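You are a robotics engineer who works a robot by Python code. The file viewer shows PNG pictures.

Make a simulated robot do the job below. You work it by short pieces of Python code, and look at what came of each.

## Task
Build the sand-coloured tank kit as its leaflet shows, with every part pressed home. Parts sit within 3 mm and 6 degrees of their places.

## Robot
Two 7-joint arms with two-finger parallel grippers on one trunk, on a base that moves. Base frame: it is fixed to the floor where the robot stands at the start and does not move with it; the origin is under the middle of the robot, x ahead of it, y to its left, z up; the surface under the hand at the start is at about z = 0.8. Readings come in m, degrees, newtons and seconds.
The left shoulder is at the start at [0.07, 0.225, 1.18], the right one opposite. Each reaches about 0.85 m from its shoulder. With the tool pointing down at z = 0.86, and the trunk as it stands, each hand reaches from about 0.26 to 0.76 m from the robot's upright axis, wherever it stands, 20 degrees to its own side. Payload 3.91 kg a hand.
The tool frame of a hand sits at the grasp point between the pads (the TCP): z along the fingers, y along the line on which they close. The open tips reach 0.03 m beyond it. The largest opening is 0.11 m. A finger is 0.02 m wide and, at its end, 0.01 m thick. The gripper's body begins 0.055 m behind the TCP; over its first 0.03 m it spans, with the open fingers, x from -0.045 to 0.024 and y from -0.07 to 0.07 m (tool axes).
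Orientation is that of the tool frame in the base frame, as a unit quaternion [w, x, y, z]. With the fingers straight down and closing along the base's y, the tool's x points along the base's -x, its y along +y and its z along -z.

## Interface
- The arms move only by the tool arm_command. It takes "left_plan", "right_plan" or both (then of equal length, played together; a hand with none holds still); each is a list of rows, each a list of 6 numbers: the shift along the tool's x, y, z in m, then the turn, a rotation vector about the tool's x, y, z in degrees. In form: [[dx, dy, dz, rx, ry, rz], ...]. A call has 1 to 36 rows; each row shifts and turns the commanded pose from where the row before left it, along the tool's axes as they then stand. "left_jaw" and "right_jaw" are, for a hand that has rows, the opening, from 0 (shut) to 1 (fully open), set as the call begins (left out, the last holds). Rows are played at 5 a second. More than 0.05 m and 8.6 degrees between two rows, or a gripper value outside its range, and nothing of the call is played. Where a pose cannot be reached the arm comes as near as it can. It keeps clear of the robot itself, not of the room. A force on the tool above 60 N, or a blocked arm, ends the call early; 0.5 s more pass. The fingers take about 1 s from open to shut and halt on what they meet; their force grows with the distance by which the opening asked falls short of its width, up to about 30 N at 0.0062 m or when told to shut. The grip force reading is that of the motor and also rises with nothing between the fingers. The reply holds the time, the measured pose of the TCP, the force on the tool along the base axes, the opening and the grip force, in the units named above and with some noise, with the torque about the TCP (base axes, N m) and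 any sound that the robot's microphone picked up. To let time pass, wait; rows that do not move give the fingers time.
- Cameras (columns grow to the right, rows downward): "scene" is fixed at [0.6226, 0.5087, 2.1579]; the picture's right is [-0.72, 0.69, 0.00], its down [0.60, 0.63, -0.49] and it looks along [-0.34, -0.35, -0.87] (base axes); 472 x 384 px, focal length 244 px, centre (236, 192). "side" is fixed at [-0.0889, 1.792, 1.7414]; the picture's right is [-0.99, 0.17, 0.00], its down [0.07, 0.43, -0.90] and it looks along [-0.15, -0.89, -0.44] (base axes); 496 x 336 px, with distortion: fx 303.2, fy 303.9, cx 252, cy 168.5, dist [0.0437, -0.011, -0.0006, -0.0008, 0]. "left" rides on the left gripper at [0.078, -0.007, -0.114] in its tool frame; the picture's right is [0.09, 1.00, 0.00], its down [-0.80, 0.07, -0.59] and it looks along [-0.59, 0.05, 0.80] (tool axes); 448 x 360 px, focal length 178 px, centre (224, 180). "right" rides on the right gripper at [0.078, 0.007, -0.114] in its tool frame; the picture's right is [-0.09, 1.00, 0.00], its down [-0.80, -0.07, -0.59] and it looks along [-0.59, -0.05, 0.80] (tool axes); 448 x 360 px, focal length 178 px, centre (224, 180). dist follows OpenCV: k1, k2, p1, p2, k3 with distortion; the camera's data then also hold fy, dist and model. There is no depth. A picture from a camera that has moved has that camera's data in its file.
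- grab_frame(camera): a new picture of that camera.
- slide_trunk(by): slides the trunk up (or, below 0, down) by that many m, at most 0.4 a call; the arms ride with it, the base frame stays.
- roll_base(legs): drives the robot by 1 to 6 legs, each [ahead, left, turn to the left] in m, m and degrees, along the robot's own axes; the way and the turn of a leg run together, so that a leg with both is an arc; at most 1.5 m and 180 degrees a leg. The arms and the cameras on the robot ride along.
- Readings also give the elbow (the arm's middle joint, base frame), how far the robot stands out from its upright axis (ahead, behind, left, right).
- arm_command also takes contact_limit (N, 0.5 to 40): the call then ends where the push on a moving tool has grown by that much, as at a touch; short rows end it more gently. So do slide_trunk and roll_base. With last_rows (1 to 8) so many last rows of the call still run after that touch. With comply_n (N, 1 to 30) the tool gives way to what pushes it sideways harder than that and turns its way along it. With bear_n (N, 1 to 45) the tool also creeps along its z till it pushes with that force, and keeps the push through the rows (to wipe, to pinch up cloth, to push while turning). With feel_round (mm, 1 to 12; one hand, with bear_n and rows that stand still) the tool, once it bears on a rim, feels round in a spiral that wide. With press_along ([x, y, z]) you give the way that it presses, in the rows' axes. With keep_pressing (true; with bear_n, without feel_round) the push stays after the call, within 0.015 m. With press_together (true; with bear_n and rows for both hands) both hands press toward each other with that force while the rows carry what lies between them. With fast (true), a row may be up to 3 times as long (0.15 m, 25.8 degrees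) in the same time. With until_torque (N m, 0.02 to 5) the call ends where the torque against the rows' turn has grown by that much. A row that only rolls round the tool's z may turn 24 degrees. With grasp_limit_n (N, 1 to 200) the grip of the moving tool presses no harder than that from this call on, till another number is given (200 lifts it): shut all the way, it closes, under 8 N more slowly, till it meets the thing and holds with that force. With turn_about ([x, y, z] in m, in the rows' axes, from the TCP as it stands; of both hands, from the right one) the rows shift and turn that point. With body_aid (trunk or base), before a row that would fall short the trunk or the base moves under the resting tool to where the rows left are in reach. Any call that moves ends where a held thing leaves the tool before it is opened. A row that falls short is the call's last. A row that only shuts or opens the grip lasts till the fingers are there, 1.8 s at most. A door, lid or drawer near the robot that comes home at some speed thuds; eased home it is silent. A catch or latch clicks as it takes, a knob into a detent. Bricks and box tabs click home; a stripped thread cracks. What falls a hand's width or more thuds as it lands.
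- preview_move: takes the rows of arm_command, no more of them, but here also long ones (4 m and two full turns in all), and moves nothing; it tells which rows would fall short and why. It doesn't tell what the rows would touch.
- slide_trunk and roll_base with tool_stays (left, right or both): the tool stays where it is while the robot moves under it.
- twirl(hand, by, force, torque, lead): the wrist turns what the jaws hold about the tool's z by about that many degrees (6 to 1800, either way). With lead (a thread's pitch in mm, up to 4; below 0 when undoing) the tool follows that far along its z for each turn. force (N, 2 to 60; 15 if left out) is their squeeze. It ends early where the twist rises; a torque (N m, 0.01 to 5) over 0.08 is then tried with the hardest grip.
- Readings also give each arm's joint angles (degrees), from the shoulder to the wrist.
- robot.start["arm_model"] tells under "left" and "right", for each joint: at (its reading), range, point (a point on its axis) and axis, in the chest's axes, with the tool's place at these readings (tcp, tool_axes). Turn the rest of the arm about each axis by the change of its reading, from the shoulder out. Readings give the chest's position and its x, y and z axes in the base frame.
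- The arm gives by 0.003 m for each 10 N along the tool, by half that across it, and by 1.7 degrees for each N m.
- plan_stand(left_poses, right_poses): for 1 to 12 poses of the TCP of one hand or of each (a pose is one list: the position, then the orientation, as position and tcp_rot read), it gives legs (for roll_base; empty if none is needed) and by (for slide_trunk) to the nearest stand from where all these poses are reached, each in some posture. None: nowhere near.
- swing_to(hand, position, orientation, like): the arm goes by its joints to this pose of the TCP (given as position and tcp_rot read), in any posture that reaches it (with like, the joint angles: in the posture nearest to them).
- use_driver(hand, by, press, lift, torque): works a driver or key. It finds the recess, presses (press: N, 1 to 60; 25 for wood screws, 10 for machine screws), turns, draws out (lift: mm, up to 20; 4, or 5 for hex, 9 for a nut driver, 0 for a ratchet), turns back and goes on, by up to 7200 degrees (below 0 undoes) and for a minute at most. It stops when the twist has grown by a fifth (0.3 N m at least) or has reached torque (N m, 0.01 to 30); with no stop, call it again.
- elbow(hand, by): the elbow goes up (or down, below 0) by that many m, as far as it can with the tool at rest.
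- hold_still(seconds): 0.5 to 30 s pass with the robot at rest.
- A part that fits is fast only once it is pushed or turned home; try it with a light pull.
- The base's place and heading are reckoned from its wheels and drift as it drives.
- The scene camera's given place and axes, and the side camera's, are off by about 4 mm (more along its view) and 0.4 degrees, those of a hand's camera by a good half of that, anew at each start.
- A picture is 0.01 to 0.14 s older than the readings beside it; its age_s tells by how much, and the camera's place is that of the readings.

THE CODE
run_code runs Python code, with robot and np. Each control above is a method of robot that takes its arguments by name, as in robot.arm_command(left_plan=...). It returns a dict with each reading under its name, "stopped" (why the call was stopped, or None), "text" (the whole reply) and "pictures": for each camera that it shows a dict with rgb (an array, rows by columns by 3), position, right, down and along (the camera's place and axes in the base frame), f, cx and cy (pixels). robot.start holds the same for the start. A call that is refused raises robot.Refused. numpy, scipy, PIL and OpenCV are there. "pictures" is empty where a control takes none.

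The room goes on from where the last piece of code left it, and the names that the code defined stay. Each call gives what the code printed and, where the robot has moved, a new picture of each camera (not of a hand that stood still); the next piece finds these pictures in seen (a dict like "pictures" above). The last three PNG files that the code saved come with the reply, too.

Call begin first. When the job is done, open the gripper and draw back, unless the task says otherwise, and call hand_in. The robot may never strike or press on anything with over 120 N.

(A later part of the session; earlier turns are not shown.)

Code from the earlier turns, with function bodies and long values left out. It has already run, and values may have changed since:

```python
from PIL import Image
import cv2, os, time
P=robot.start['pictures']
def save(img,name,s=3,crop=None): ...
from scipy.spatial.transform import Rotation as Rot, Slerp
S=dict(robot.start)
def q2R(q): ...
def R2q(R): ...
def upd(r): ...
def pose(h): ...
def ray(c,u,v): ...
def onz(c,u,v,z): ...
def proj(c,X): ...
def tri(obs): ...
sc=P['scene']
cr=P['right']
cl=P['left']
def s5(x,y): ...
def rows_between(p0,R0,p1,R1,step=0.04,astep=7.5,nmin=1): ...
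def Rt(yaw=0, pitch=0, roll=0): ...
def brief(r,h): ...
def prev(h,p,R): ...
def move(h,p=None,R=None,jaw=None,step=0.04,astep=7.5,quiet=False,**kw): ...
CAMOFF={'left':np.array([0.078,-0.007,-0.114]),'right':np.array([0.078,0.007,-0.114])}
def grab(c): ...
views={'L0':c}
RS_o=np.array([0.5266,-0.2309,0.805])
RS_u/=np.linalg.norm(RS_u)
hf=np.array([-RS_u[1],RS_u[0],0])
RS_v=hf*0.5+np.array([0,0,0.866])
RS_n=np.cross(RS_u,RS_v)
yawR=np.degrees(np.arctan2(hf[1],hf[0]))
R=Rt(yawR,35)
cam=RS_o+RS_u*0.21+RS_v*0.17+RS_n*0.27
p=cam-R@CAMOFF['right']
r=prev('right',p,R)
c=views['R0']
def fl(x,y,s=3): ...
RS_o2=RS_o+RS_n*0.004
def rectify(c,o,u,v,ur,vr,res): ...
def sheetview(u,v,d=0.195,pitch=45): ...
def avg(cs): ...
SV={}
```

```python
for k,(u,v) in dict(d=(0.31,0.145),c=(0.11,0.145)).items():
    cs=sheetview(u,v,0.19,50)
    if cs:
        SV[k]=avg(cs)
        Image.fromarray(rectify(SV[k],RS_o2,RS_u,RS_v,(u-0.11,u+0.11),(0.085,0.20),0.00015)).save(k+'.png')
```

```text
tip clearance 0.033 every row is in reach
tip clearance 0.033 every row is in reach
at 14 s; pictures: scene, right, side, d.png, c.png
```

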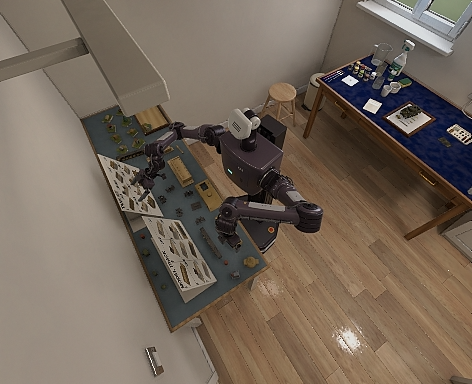

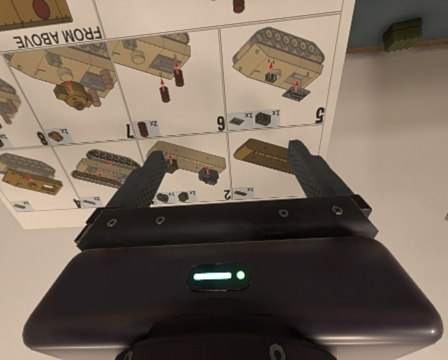

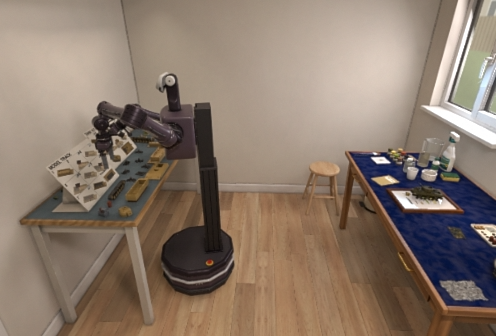

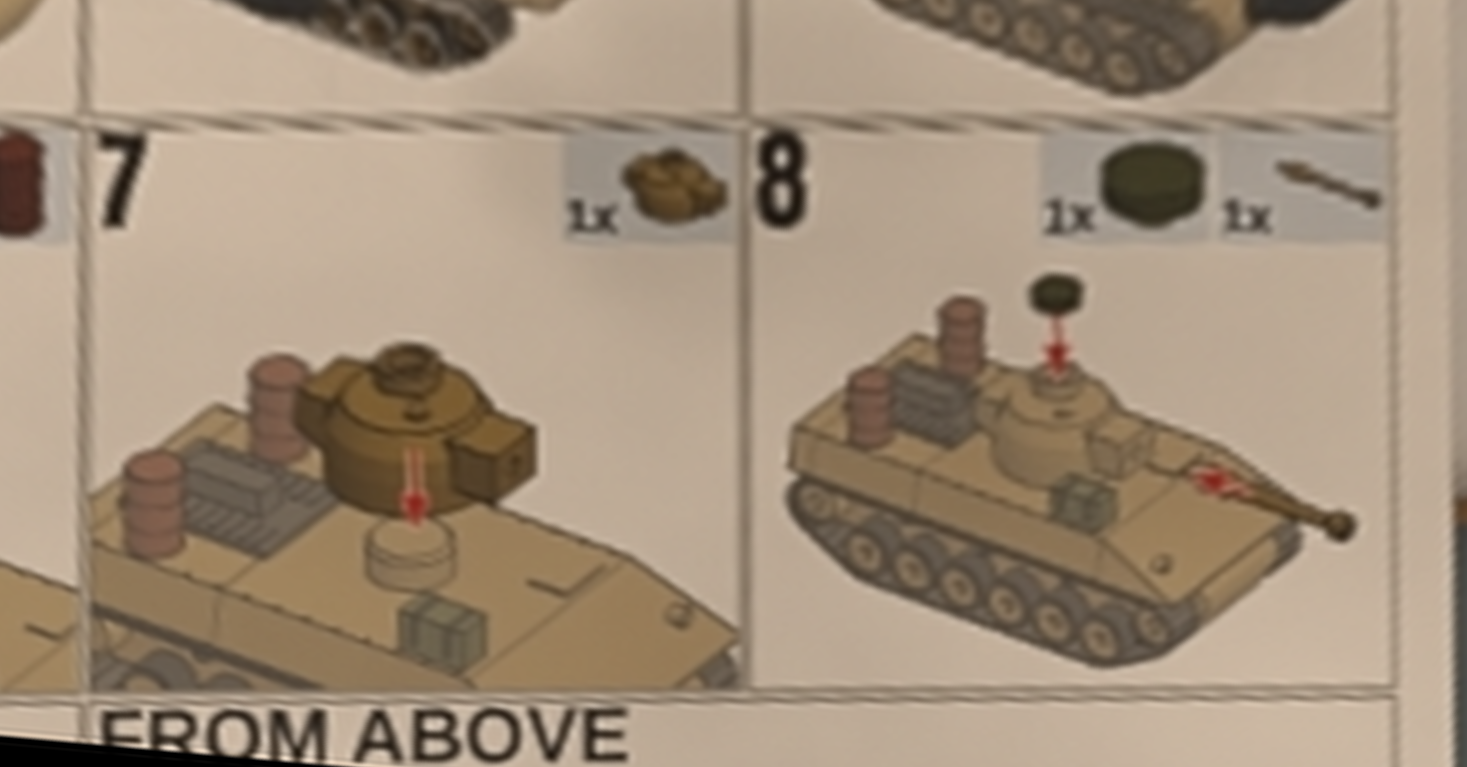

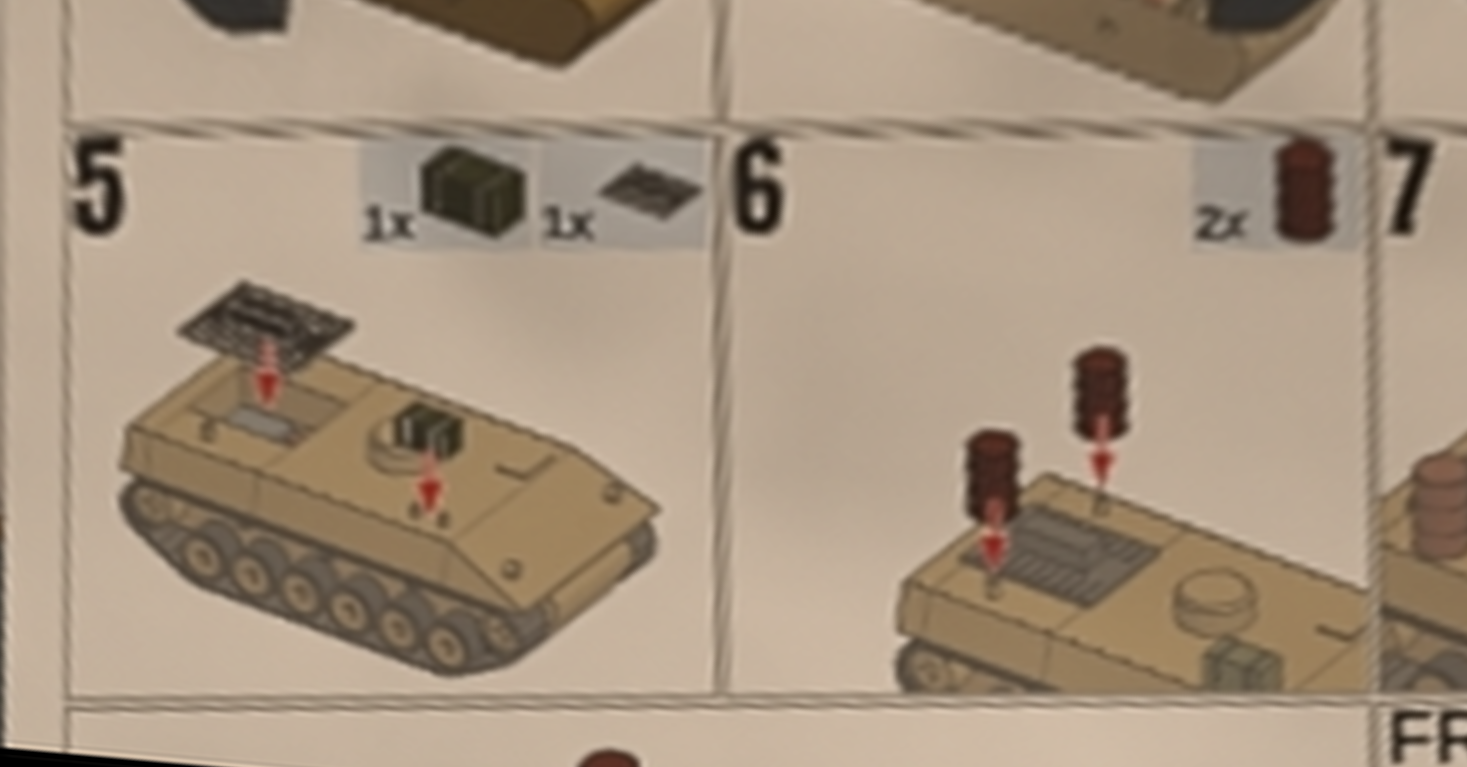

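```python
for k,(u,v) in dict(e=(0.11,0.065),f=(0.31,0.065)).items():
    cs=sheetview(u,v,0.195,45)
    if cs:
        SV[k]=avg(cs)
        Image.fromarray(rectify(SV[k],RS_o2,RS_u,RS_v,(u-0.10,u+0.10),(0.0,0.11),0.00014)).save(k+'.png')
```

```text
tip clearance 0.033 every row is in reach
tip clearance 0.033 every row is in reach
at 18 s; pictures: scene, right, side, e.png, f.png
```

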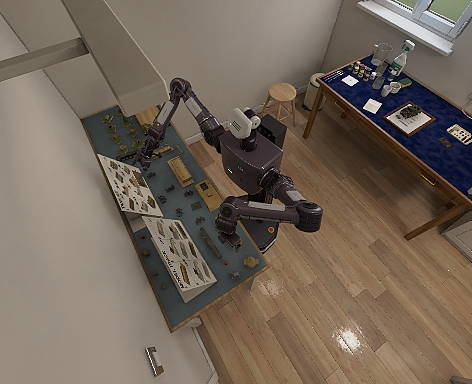

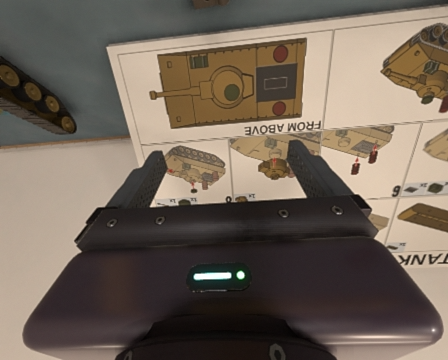

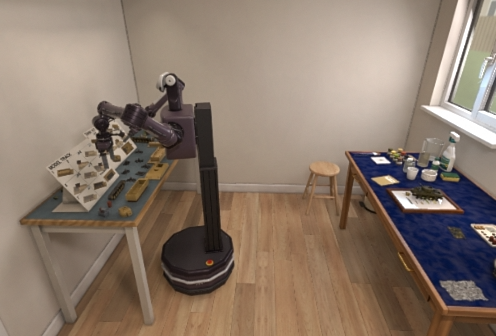

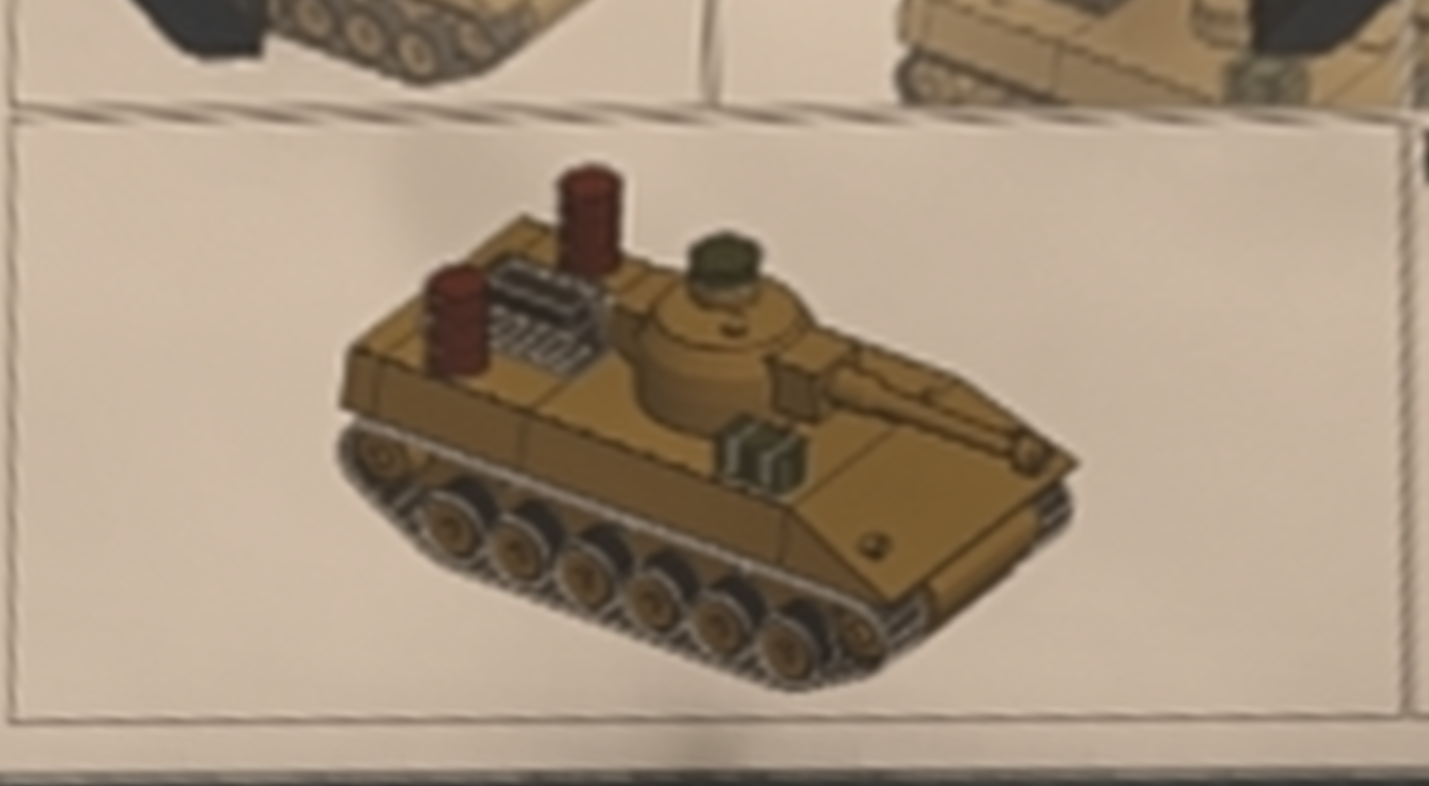

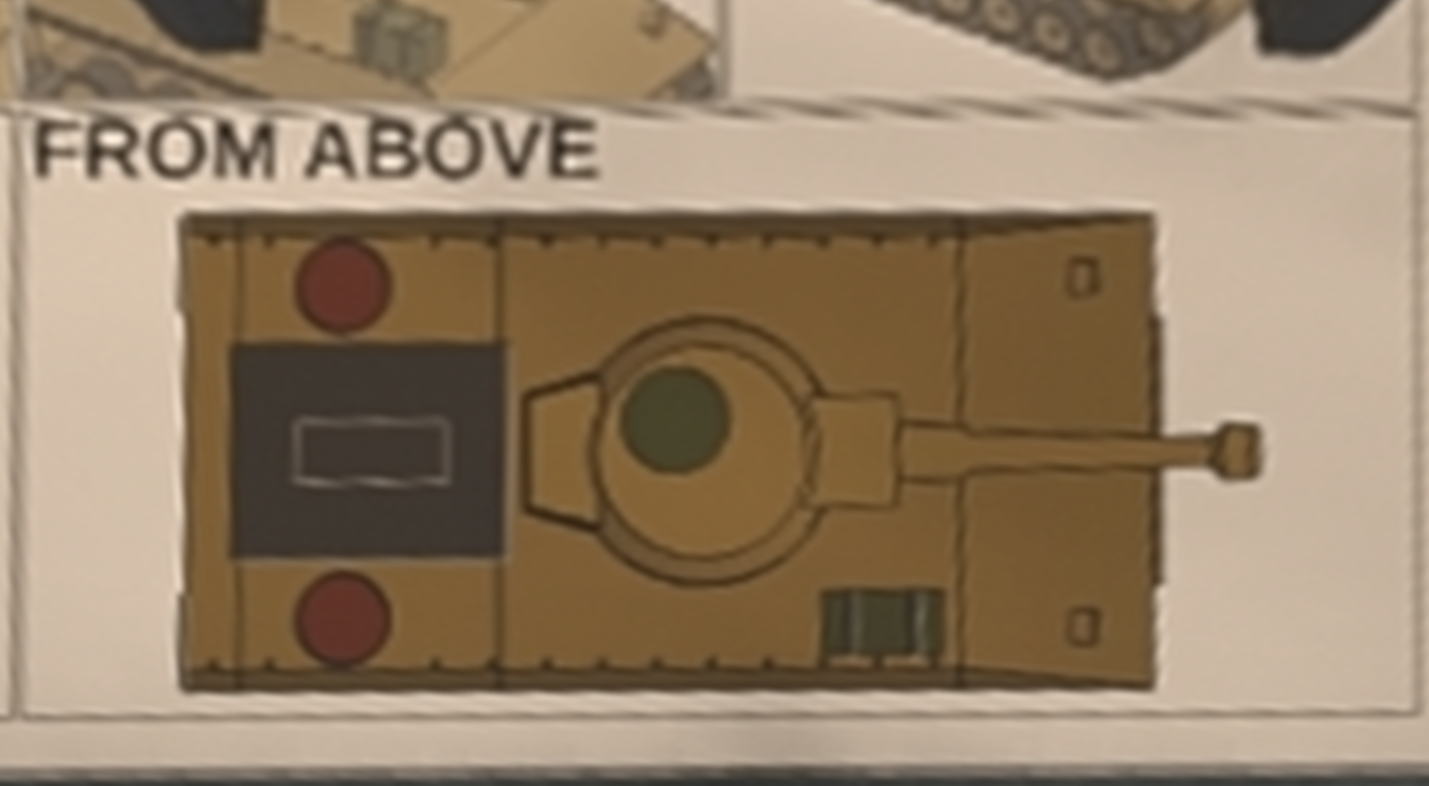

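```python
def safe_move(h,p,R,**kw):
    r=prev(h,p,R)
    if 'every row is in reach' in r['text']:
        return move(h,p,R,**kw)
    print('NOT MOVED',h,p,r['text']);return None
def gavg(h,n=3): return avg([grab(h) for i in range(n)])
def camview(h,cam,R,**kw):
    p=np.asarray(cam,float)-R@CAMOFF[h]
    if safe_move(h,p,R,**kw) is not None: return gavg(h)
def show(c,name,s=3,rows=210):
    save(c['rgb'][:rows][::-1,::-1],name,s)
safe_move('right',[0.33,-0.52,1.03],Rt(-12,10))
views['r1']=c=camview('right',[0.16,-0.62,1.12],Rt(-20,-5))
if c: show(c,'a.png')
views['r2']=c=camview('right',[0.20,-0.30,1.10],Rt(-12,-10))
if c: show(c,'b.png')
views['l1']=c=camview('left',[0.30,0.20,1.10],Rt(-10,-10))
if c: show(c,'c.png')
```

```text
right t 19.7 p [0.3295, -0.5212, 1.029] F [0.1, -1.1, -0.9] M [-0.01, -0.04, -0.01] w 0.1102 gf 0.1 j [20.2, 138.1, -37.6, 117.9, -48.4, 29.9, 121.0] | stopped: None
   >> right joints allow a turn about the tool's z of: [60.0, -290.0]
   err mm [-0.5 -1.2 -1. ] deg [ 0.14 -0.05 -0.2 ]
right t 21.2 p [0.2207, -0.6506, 0.9996] F [1.4, 0.0, -0.3] M [-0.04, -0.01, 0.02] w 0.1102 gf 0.0 j [14.4, 132.1, -51.9, 94.0, -60.3, 39.0, 97.6] | stopped: None
   >> right joints allow a turn about the tool's z of: [80.0, -290.0]
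   err mm [-0.5864 -0.8443 -0.0357] deg [-0.09 -0.21  0.28]
right t 24.2 p [0.2563, -0.3182, 0.9755] F [-0.5, -0.1, 0.1] M [-0.01, -0.05, -0.02] w 0.1102 gf 0.0 j [7.4, 120.6, -5.2, 143.5, -70.9, 29.3, 154.6] | stopped: None
   >> right joints allow a turn about the tool's z of: [10.0, -320.0]
   err mm [1.9823 0.502  1.3126] deg [ 0.23  0.25 -0.12]
left t 25.3 p [0.3584, 0.1977, 0.9712] F [-0.9, -0.5, -0.6] M [0.0, -0.03, -0.01] w 0.1099 gf 0.0 j [134.2, 43.5, -129.9, 126.3, -70.9, 29.5, 154.5] | stopped: None
   >> left joints allow a turn about the tool's z of: [330.0, -20.0]
   err mm [ 1.0316  0.7076 -2.9874] deg [-0.05 -0.1   0.33]
at 25 s; pictures: scene, right, left, side, a.png, b.png, c.png
```

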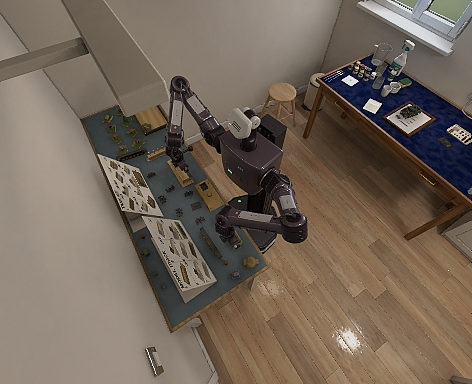

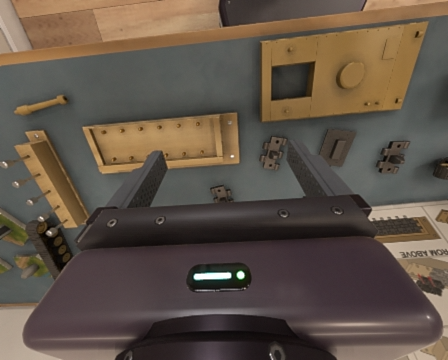

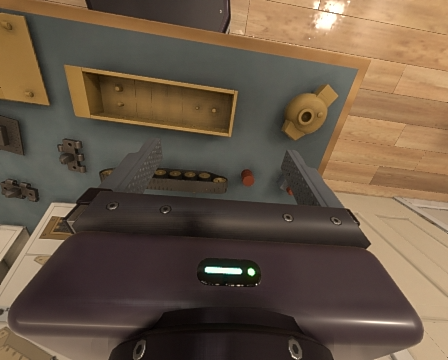

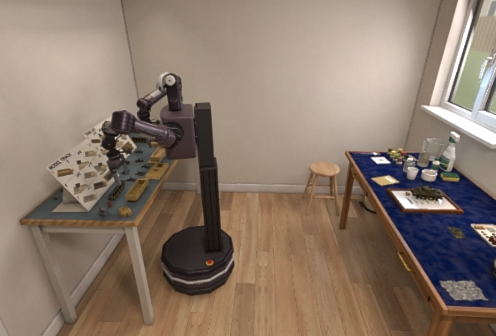

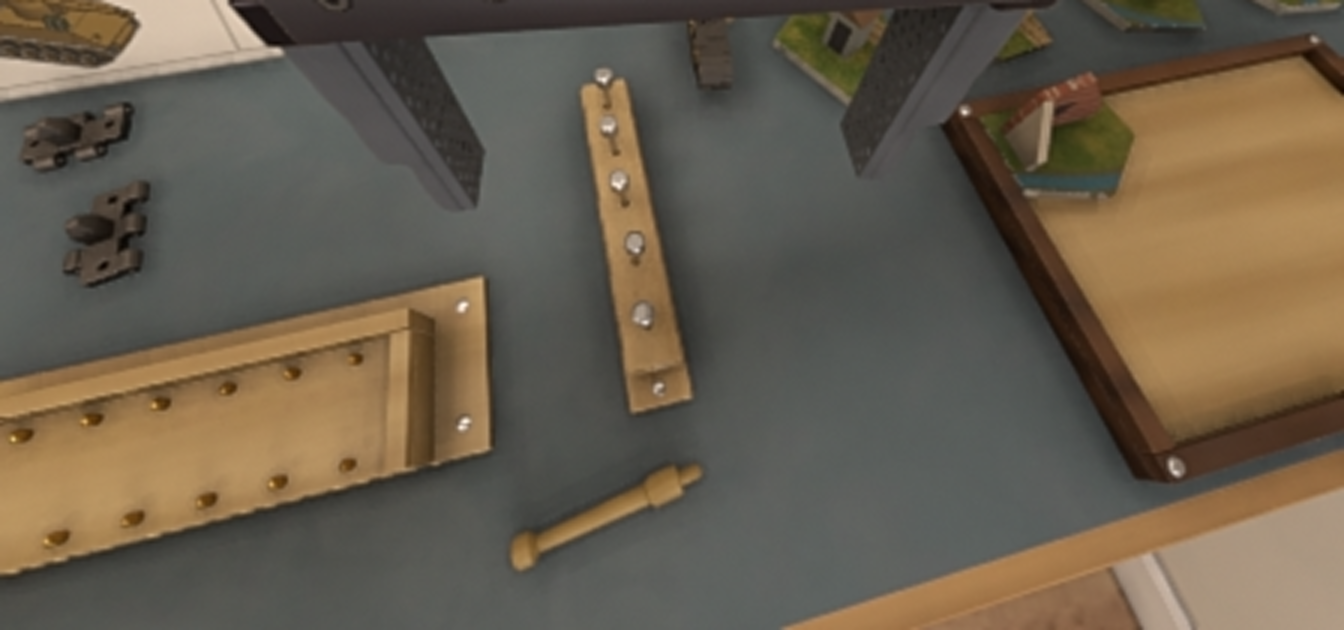

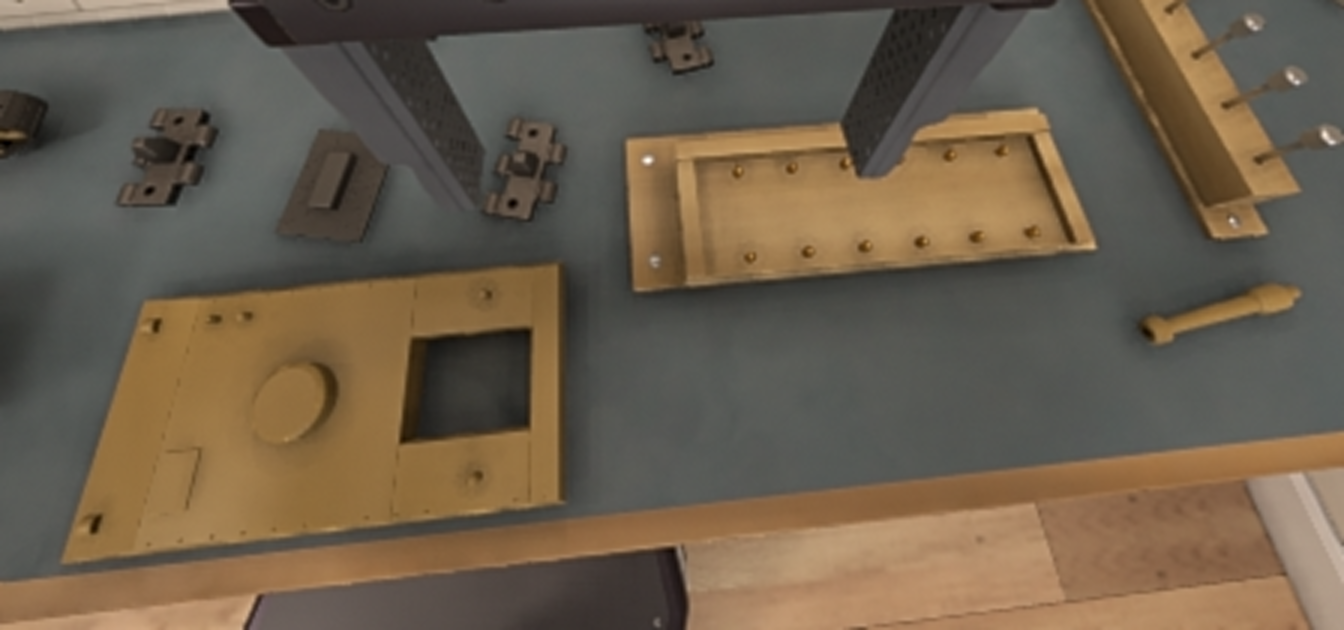

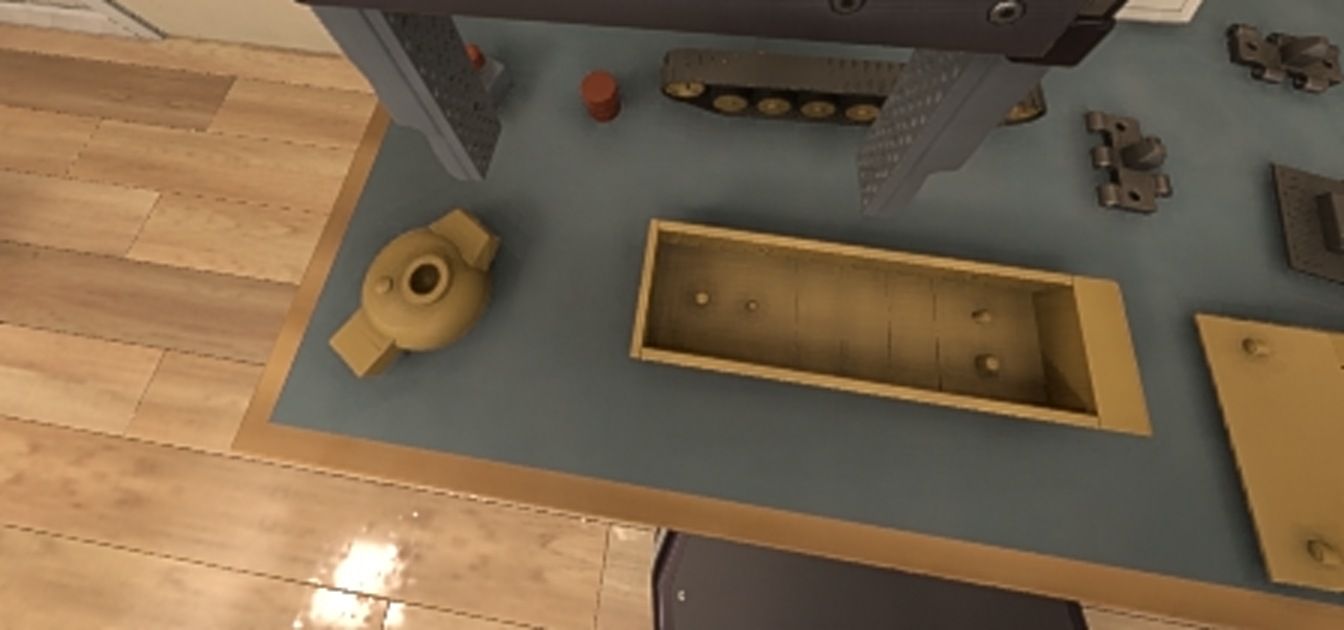

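```python
for n,p in dict(drum=(362,735),g1=(378,812),g2=(425,917),g3=(468,987),standL=(578,1065),standR=(318,712),wall1=(508,1215),wall2=(55,150)).items(): print(n,onz(sc,*s5(*p),0.8))
safe_move('right',[0.33,-0.40,1.08],Rt(-12,0))
safe_move('left',[0.42,0.15,1.16],Rt(-10,0))
views['l2']=c=camview('left',[0.60,0.08,1.27],Rt(-10,-5))
if c: show(c,'a.png')
```

```text
drum [ 0.6924 -0.2046  0.8   ]
g1 [ 0.7296 -0.1156  0.8   ]
g2 [0.7572 0.0161 0.8   ]
g3 [0.7656 0.1066 0.8   ]
standL [0.7288 0.2458 0.8   ]
standR [ 0.7139 -0.2642  0.8   ]
wall1 [0.8596 0.3037 0.8   ]
wall2 [ 0.5113 -1.3263  0.8   ]
right t 26.8 p [0.3303, -0.3995, 1.0789] F [-0.8, 0.0, 0.4] M [0.01, 0.03, 0.0] w 0.1102 gf 0.0 j [15.5, 133.1, -6.8, 125.2, -72.7, 39.8, 134.4] | stopped: None
   >> right joints allow a turn about the tool's z of: [40.0, -310.0]
   err mm [ 0.3  0.5 -1.1] deg [-0.19  0.37  0.29]
left t 29.2 p [0.4235, 0.1476, 1.1574] F [-0.2, -0.2, 0.5] M [0.02, -0.05, 0.0] w 0.1099 gf 0.0 j [153.6, 28.7, -124.6, 106.7, -78.7, 51.1, 145.4] | stopped: None
   >> left joints allow a turn about the tool's z of: [330.0, -20.0]
   err mm [ 3.5 -2.4 -2.6] deg [ 0.68 -0.06 -0.33]
NOT MOVED left [0.668  0.0751 1.1496] left hand would fall short: row 5, 6, 7 (row 5: joint 3, 5 at its end (1 is at the shoulder); short by 0.019 m and 1.0 degrees; the last pose is in reach with the trunk moved by 0.05 m; with body_aid the robot looks for a place from which the rows are in reach)
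at 29 s; pictures: scene, right, left, side
```

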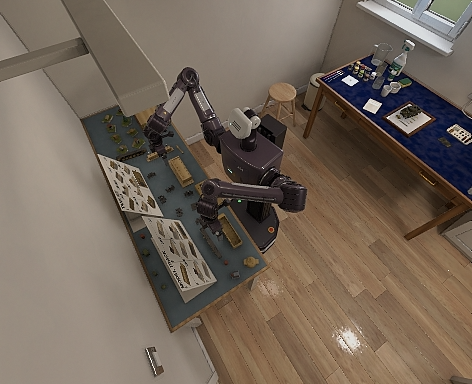

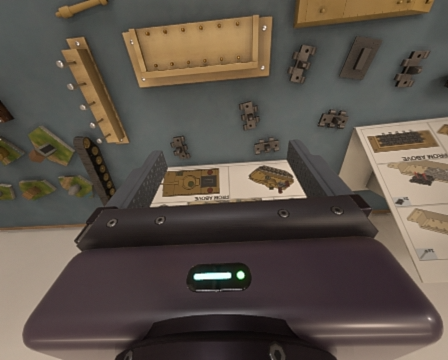

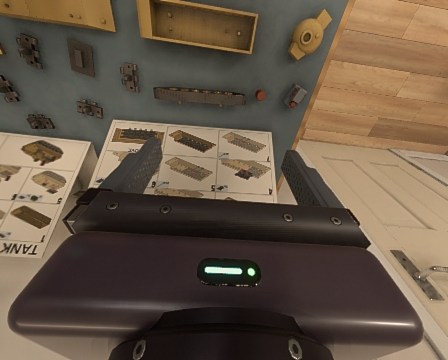

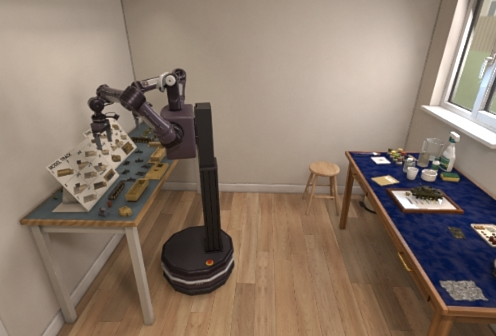

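```python
AM=robot.start['arm_model']
def chest(): return np.array(S['chest position']),np.array(S['chest axes']).T
def fk_c(h,q):
    m=AM[h];R=np.eye(3);t=np.zeros(3);pts=[];axs=[]
    for i in range(7):
        a=np.array(m['axis'][i]);a=a/np.linalg.norm(a);p=np.array(m['point'][i])
        pts.append(R@p+t);axs.append(R@a)
        Ri=Rot.from_rotvec(a*np.radians(q[i]-m['at'][i])).as_matrix()
        t=t+R@(p-Ri@p);R=R@Ri
    return R@np.array(m['tcp'])+t,R@np.array(m['tool_axes']).T,np.array(pts),np.array(axs)
def fk(h,q,ch=None):
    cp,cR=ch or chest()
    p,R,pts,axs=fk_c(h,q)
    return cp+cR@p,cR@R,pts@cR.T+cp,axs@cR.T
for h in ('left','right'):
    p,R,pts,_=fk(h,S[h+'_joint angles']);print(p,S[h+'_position'],np.degrees(Rot.from_matrix(R@pose(h)[1].T).as_rotvec()));print(pts)
r=upd(robot.slide_trunk(by=0.12));brief(r,'left');print(S['chest position'])
views['l2']=c=camview('left',[0.62,0.06,1.28],Rt(-10,-5))
if c: show(c,'a.png')
```

```text
[0.4198 0.1493 1.1589] [0.4235, 0.1476, 1.1574] [-0.1953 -0.1439  0.0727]
[[0.069  0.155  1.1786]
 [0.069  0.225  1.1785]
 [0.104  0.2682 1.2493]
 [0.1995 0.3546 1.4165]
 [0.3658 0.1232 1.3956]
 [0.4191 0.1477 1.3489]
 [0.4193 0.1481 1.2939]]
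[ 0.3255 -0.3986  1.0803] [0.3287, -0.4003, 1.0789] [-0.0367 -0.3565  0.0066]
[[ 0.069  -0.155   1.1784]
 [ 0.069  -0.225   1.1784]
 [ 0.0523 -0.2906  1.2376]
 [ 0.0327 -0.4454  1.3797]
 [ 0.2994 -0.357   1.3275]
 [ 0.3254 -0.3978  1.2703]
 [ 0.3255 -0.398   1.2153]]
left t 31.2 p [0.4236, 0.1477, 1.277] F [0.5, 0.0, -0.2] M [0.01, 0.0, 0.06] w 0.1099 gf 0.0 j [153.7, 28.8, -124.7, 106.9, -78.4, 51.1, 145.6] | stopped: None
[0.0038, -0.0012, 1.2986]
NOT MOVED left [0.688  0.0551 1.1596] left hand would fall short: row 6, 7, 8 (row 6: joint 3, 5 at its end (1 is at the shoulder); short by 0.009 m and 0.0 degrees; the last pose is in reach with the trunk moved by 0.1 m; with body_aid the robot looks for a place from which the rows are in reach)
at 31 s; pictures: scene, right, left, side
```

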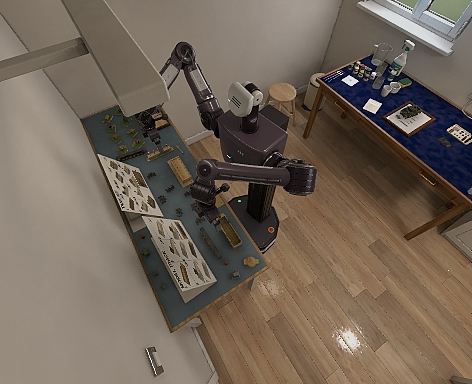

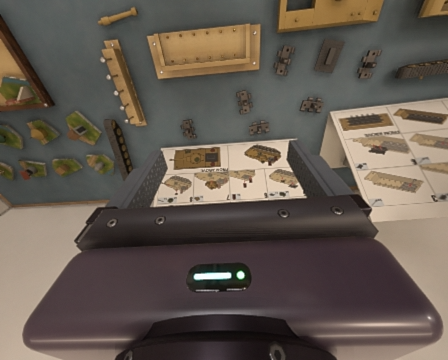

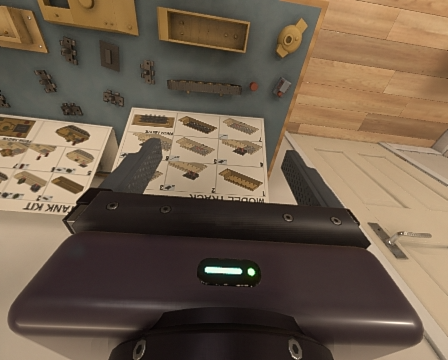

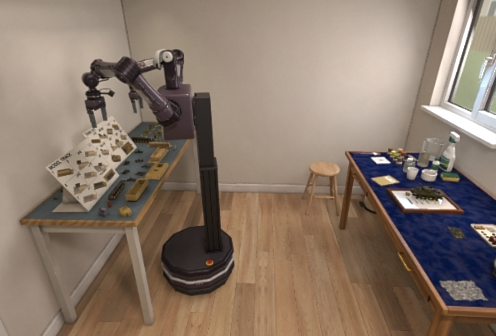

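```python
from scipy.optimize import least_squares
LIM={h:np.array(AM[h]['range']) for h in AM}
def ik(h,p,R,q0,ch=None,margin=3,wq=0.002,iters=60):
    q=np.clip(np.array(q0,float),LIM[h][:,0]+margin,LIM[h][:,1]-margin)
    lo=LIM[h][:,0]+margin;hi=LIM[h][:,1]-margin
    for it in range(iters):
        pp,RR,pts,axs=fk(h,q,ch)
        e=np.r_[p-pp,0.2*Rot.from_matrix(R@RR.T).as_rotvec()]
        if np.linalg.norm(e)<2e-4:break
        J=np.vstack([np.cross(axs,pp-pts).T,0.2*axs.T])
        free=np.ones(7,bool)
        for k in range(3):
            Jf=J*free
            dq=np.degrees(Jf.T@np.linalg.solve(Jf@Jf.T+1e-4*np.eye(6),e))
            bad=((q<=lo+1e-6)&(dq<0))|((q>=hi-1e-6)&(dq>0))
            if not bad.any():break
            free&=~bad
        m=np.abs(dq).max()
        if m>20:dq*=20/m
        q=np.clip(q+dq,lo,hi)
    return q,np.linalg.norm(e)
rng=np.random.default_rng(0)
def iks(h,p,R,n=30,ch=None,margin=3):
    out=[]
    for i in range(n):
        q0=rng.uniform(LIM[h][:,0],LIM[h][:,1])
        q,e=ik(h,np.asarray(p,float),R,q0,ch,margin)
        if e<5e-4: out.append(q)
    return out
def marg(h,q): return np.minimum(q-LIM[h][:,0],LIM[h][:,1]-q).min()
R=Rt(-10,5);p=np.array([0.64,0.08,1.29])-R@CAMOFF['left'];print(p)
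print(prev('left',p,R)['text'])
for q in sorted(iks('left',p,R),key=lambda q:-marg('left',q))[:8]: print(q.round(0),fk('left',q)[2][3])
```

```text
[0.7275 0.0717 1.1832]
left hand would fall short: row 7, 8, 9 (row 7: joint 3 at its end (1 is at the shoulder); short by 0.005 m and 0.0 degrees; another posture of the arm reaches the last pose; with body_aid the robot looks for a place from which the rows are in reach)
at 31 s; pictures: scene, side
```

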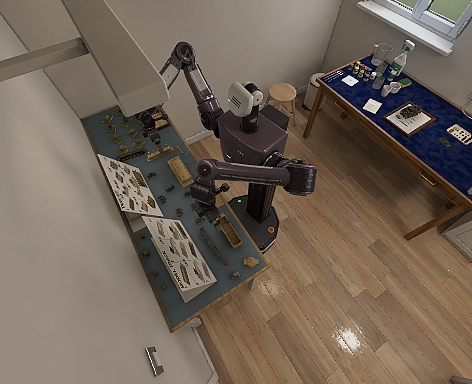

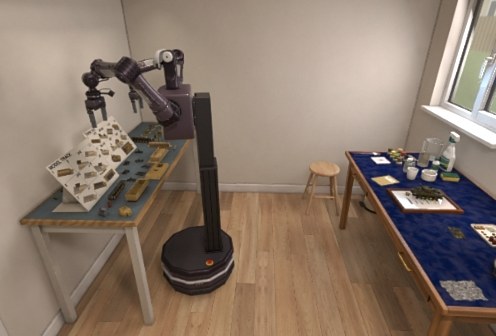

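```python
t=time.time()
for h,p,R in [('left',[0.42,0.15,1.2],Rt(-10,0)),('left',[0.65,0.1,1.18],Rt(-10,0)),('left',[0.70,0.1,1.18],Rt(-10,5))]:
    sol=iks(h,p,R,20);print(p,len(sol))
    for q in sorted(sol,key=lambda q:-marg(h,q))[:6]: print('  ',q.round(0),fk(h,q)[2][3])
print(time.time()-t)
for j4 in (2,10,20,40,90,140):
    pts=fk('left',[0,90,0,j4,0,0,0])[2];print(j4,np.linalg.norm(pts[5]-pts[1]),pts[3],pts[4],pts[5],pts[6])
```

```text
[0.42, 0.15, 1.2] 9
   [ 145.   33. -125.  114.  -71.   40.  154.] [0.2279 0.3754 1.5049]
   [ 141.   35. -120.  114.  -76.   38.  152.] [0.2375 0.3823 1.4917]
   [ 140.   36. -118.  114.  -78.   37.  152.] [0.241  0.3846 1.4866]
   [ 137.   37. -115.  113.  -81.   35.  151.] [0.248  0.3887 1.4762]
   [-42. 144.  63. 113. -79.  36. 152.] [0.2436 0.3862 1.4829]
   [-42. 144.  63. 113. -79.  36. 152.] [0.2436 0.3862 1.4829]
[0.65, 0.1, 1.18] 0
[0.7, 0.1, 1.18] 5
   [  86.  -15.  -14.   18.   54. -105.  -47.] [0.359  0.1446 1.2973]
   [  75.  -10.  -11.   39.   22. -111.  -18.] [0.3581 0.1665 1.2398]
   [  73.  -10.   -7.   42.    9. -111.   -7.] [0.357  0.1676 1.2332]
   [  73.  -11.   -4.   42.    2. -111.   -1.] [0.3567 0.1677 1.2319]
   [  73.  -11.   -6.   42.    7. -111.   -4.] [0.3568 0.1677 1.2324]
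4.239234209060669
2 0.6606414645446069 [0.0891 0.5245 1.2992] [0.0791 0.81   1.2994] [0.0817 0.8849 1.2994] [0.0837 0.9399 1.2995]
10 0.6610386123471176 [0.0891 0.5245 1.2992] [0.119  0.8086 1.2994] [0.132  0.8824 1.2994] [0.1416 0.9366 1.2995]
20 0.6570446844316901 [0.0891 0.5245 1.2992] [0.1679 0.7991 1.2994] [0.1935 0.8696 1.2995] [0.2123 0.9212 1.2996]
40 0.6342515637293142 [0.0891 0.5245 1.2992] [0.257  0.7556 1.2995] [0.3052 0.813  1.2995] [0.3406 0.8551 1.2996]
90 0.4968205170457113 [0.0891 0.5245 1.2992] [0.3741 0.5444 1.2995] [0.4491 0.5444 1.2995] [0.5041 0.5444 1.2996]
140 0.2692956080037967 [0.0891 0.5245 1.2992] [0.2876 0.3189 1.2993] [0.3358 0.2615 1.2992] [0.3711 0.2194 1.2993]
at 31 s; pictures: none, as the robot has not moved
```

```python
T0=np.array([0.286,0.416,0.8]);ED=np.array([0.978,-0.208,0]);ED/=np.linalg.norm(ED);EL=np.array([-ED[1],ED[0],0])
def tb(X): X=np.asarray(X)-T0;return np.array([X@ED,X@EL,X[2]+0.8])
def fromtb(d,l,z): return T0+ED*d+EL*l+np.array([0,0,z-0.8])
for yaw,pitch,cam in [(-70,15,(0.66,0.42,1.22)),(-60,20,(0.68,0.42,1.20)),(-80,20,(0.72,0.42,1.15)),(-60,20,(0.66,0.45,1.2)),(-45,20,(0.64,0.42,1.22))]:
    R=Rt(yaw,pitch);p=np.array(cam)-R@CAMOFF['left']
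    print(yaw,pitch,p,tb(p),prev('left',p,R)['text'])
```

```text
-70 15 [0.7024 0.3239 1.1301] [ 0.4265 -0.0035  1.1301] left hand would fall short: row 10 (row 10: joint 3 at its end (1 is at the shoulder); short by 0.022 m and 4.0 degrees; another posture of the arm reaches the last pose; with body_aid the robot looks for a place from which the rows are in reach)
-60 20 [0.7422 0.3263 1.1196] [0.4649 0.0071 1.1196] left hand would fall short: row 10 (row 10: joint 3 at its end (1 is at the shoulder); short by 0.034 m and 4.0 degrees; another posture of the arm reaches the last pose; with body_aid the robot looks for a place from which the rows are in reach)
-80 20 [0.7464 0.3106 1.0696] [ 0.4722 -0.0073  1.0696] left hand would fall short: row 10, 11 (row 10: joint 3 at its end (1 is at the shoulder); short by 0.02 m and 3.0 degrees; no clear posture reaches the last pose from here; it does with the base 0.1 m ahead and 0.0 to the left; it does with the tool turned by [5.0, -28.0, 10.0] degrees about the base axes; with body_aid the robot looks for a place from which the rows are in reach)
-60 20 [0.7222 0.3563 1.1196] [0.4391 0.0323 1.1196] left hand would fall short: row 10 (row 10: joint 3 at its end (1 is at the shoulder); short by 0.023 m and 3.0 degrees; another posture of the arm reaches the last pose; with body_aid the robot looks for a place from which the rows are in reach)
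-45 20 [0.7243 0.3456 1.1396] [0.4434 0.0223 1.1396] every row is in reach
at 31 s; pictures: scene, side
```

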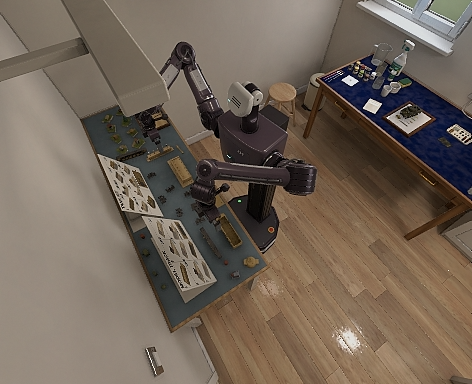

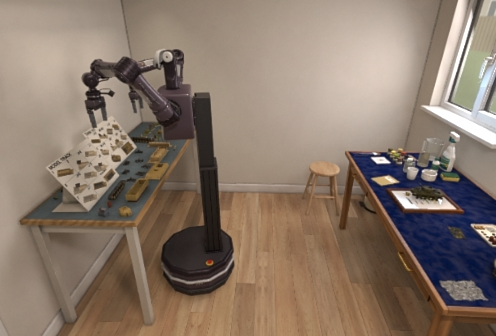

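```python
views['l3']=c=camview('left',[0.64,0.42,1.23],Rt(-45,20))
show(c,'a.png')
save(seen['side']['rgb'],'b.png',6,(0,100,190,250))
```

```text
left t 33.8 p [0.7256, 0.3455, 1.1484] F [-0.3, -0.6, -0.3] M [-0.04, -0.04, -0.01] w 0.1099 gf 0.1 j [106.0, 17.9, -145.8, 22.1, -53.4, 64.3, 71.5] | stopped: None
   >> left joints allow a turn about the tool's z of: [0.0, -10.0]
   err mm [ 1.2518 -0.0513 -1.1526] deg [-0.82  0.01 -0.05]
at 34 s; pictures: scene, left, side, a.png, b.png
```

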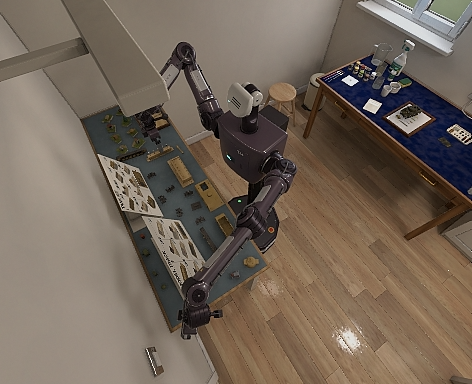

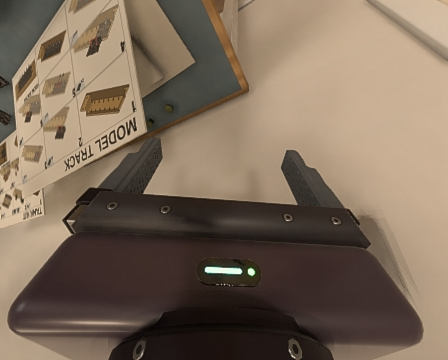

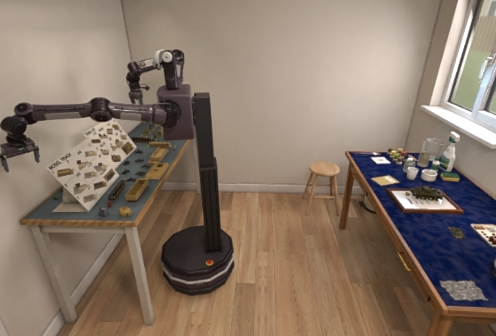

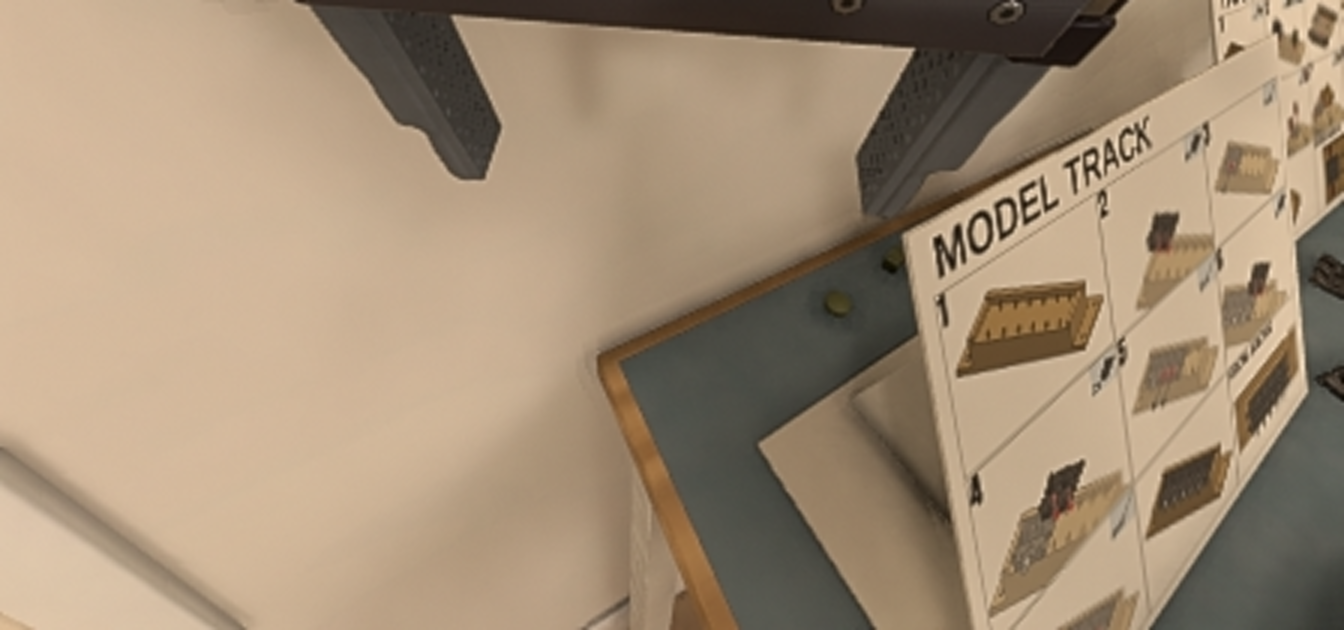

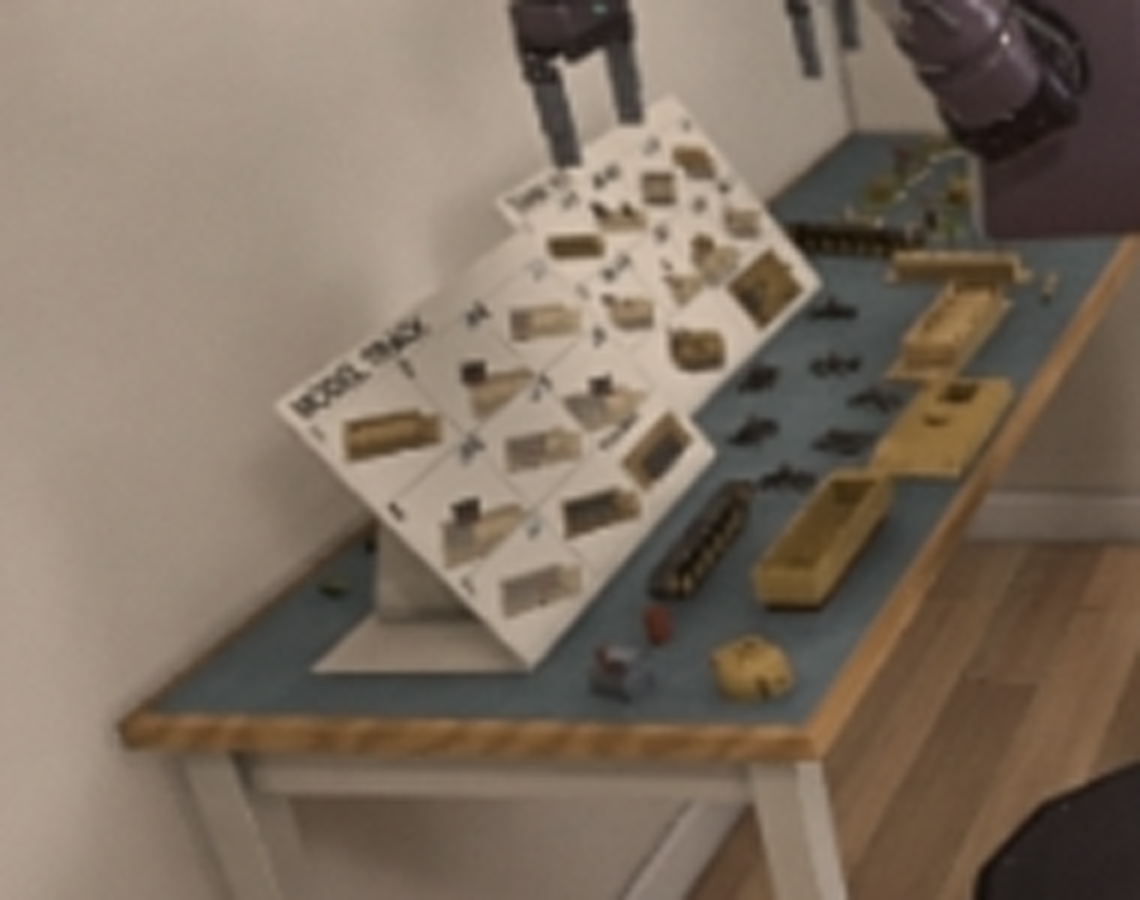

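```python
def f3(x,y,s=3,rows=210): return (448-x/s,rows-y/s)
c=views['l3'];sd=P['side']
def sdp(x,y):
    u,v=x/6,100+y/6
    K=np.array([[sd['f'],0,sd['cx']],[0,sd['fy'],sd['cy']],[0,0,1]])
    return cv2.undistortPoints(np.array([[[u,v]]],float),K,sd['dist'],P=K)[0,0]
def T(*obs):
    X,e=tri(obs);return X,tb(X),e
print('table far corner',T((c,*f3(597,357)),(sd,*sdp(118,722)),(sc,*s5(508,1215))))
print('plate corner',T((c,*f3(758,444)),(sd,*sdp(312,670)),(sc,*s5(578,1065))))
print('sheet top left',T((c,*f3(902,235)),(sd,*sdp(274,403)),(sc,*s5(562,1005))))
print('sheet top right',T((c,*f3(1275,35)),(cl,46/3,563/3),(sc,*s5(358,632))))
print('prop rear foot',T((c,*f3(850,400)),(sd,*sdp(378,617))))
print('hatch',T((c,*f3(838,301)),(sd,*sdp(332,585)),(sc,*s5(468,985))))
for n,p in dict(corner=(597,357),edge=(940,195),plate=(758,444),plate2=(915,335),foot=(850,400),foot2=(945,522),hatch=(838,303),box=(893,260),skirt=(612,606),skirt2=(683,575)).items(): print(n,tb(onz(c,*f3(*p),0.8)))
print('skirting top if z=.1',tb(onz(c,*f3(612,606),0.1)),tb(onz(c,*f3(683,575),0.1)))
```

```text
table far corner (array([0.858 , 0.3009, 0.8081]), array([0.5834, 0.0064, 0.8081]), [0.0051, 0.0017, 0.0039])
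plate corner (array([0.7296, 0.2464, 0.8101]), array([ 0.4691, -0.0736,  0.8101]), [0.003, 0.0026, 0.002])
sheet top left (array([0.689 , 0.2536, 1.0718]), array([ 0.4279, -0.075 ,  1.0718]), [0.001, 0.0007, 0.0006])
sheet top right (array([ 0.6189, -0.1634,  1.0628]), array([ 0.4462, -0.4974,  1.0628]), [0.0021, 0.0058, 0.0062])
prop rear foot (array([0.7054, 0.1666, 0.8115]), array([ 0.4621, -0.1567,  0.8115]), [0.001, 0.001])
hatch (array([0.7618, 0.1095, 0.8196]), array([ 0.5291, -0.2009,  0.8196]), [0.0039, 0.0026, 0.0014])
corner [ 0.5875 -0.0002  0.8   ]
edge [ 0.5893 -0.4258  0.8   ]
plate [ 0.4725 -0.0805  0.8   ]
plate2 [ 0.4797 -0.2558  0.8   ]
foot [ 0.4647 -0.164   0.8   ]
foot2 [ 0.3762 -0.1639  0.8   ]
hatch [ 0.535  -0.2171  0.8   ]
box [ 0.5471 -0.3023  0.8   ]
skirt [0.4414 0.0483 0.8   ]
skirt2 [0.434  0.0043 0.8   ]
skirting top if z=.1 [ 0.5953 -0.0003  0.1   ] [ 0.576  -0.1163  0.1   ]
at 34 s; pictures: none, as the robot has not moved
```

```python
safe_move('left',[0.42,0.25,1.22],Rt(-12,0))
sd=grab('side')
im=cv2.resize(sd['rgb'][30:310,100:260],None,fx=4,fy=4,interpolation=cv2.INTER_CUBIC)
for x in (-0.2,-0.1,0,0.1,0.2):
    pts=proj(sd,np.array([[x,0.0,z] for z in np.arange(0.2,1.6,0.1)]))
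    for u,v in pts: cv2.circle(im,(int((u-100)*4),int((v-30)*4)),2,(255,0,0) if x==0 else (0,255,0),-1)
Image.fromarray(im).save('a.png')
print(tb([0,0,0.8]),S['stands out'])
```

```text
left t 36.3 p [0.4189, 0.2493, 1.2177] F [0.2, -0.5, 0.2] M [-0.01, -0.03, -0.01] w 0.1099 gf 0.0 j [153.7, 45.6, -134.1, 115.0, -80.6, 39.0, 133.9] | stopped: None
   >> left joints allow a turn about the tool's z of: [310.0, -30.0]
   err mm [-1.1 -0.7 -2.3] deg [ 0.23 -0.02  0.18]
[-0.1932 -0.4664  0.8   ] [0.471, 0.265, 0.508, 0.523]
at 36 s; pictures: scene, left, side, a.png
```

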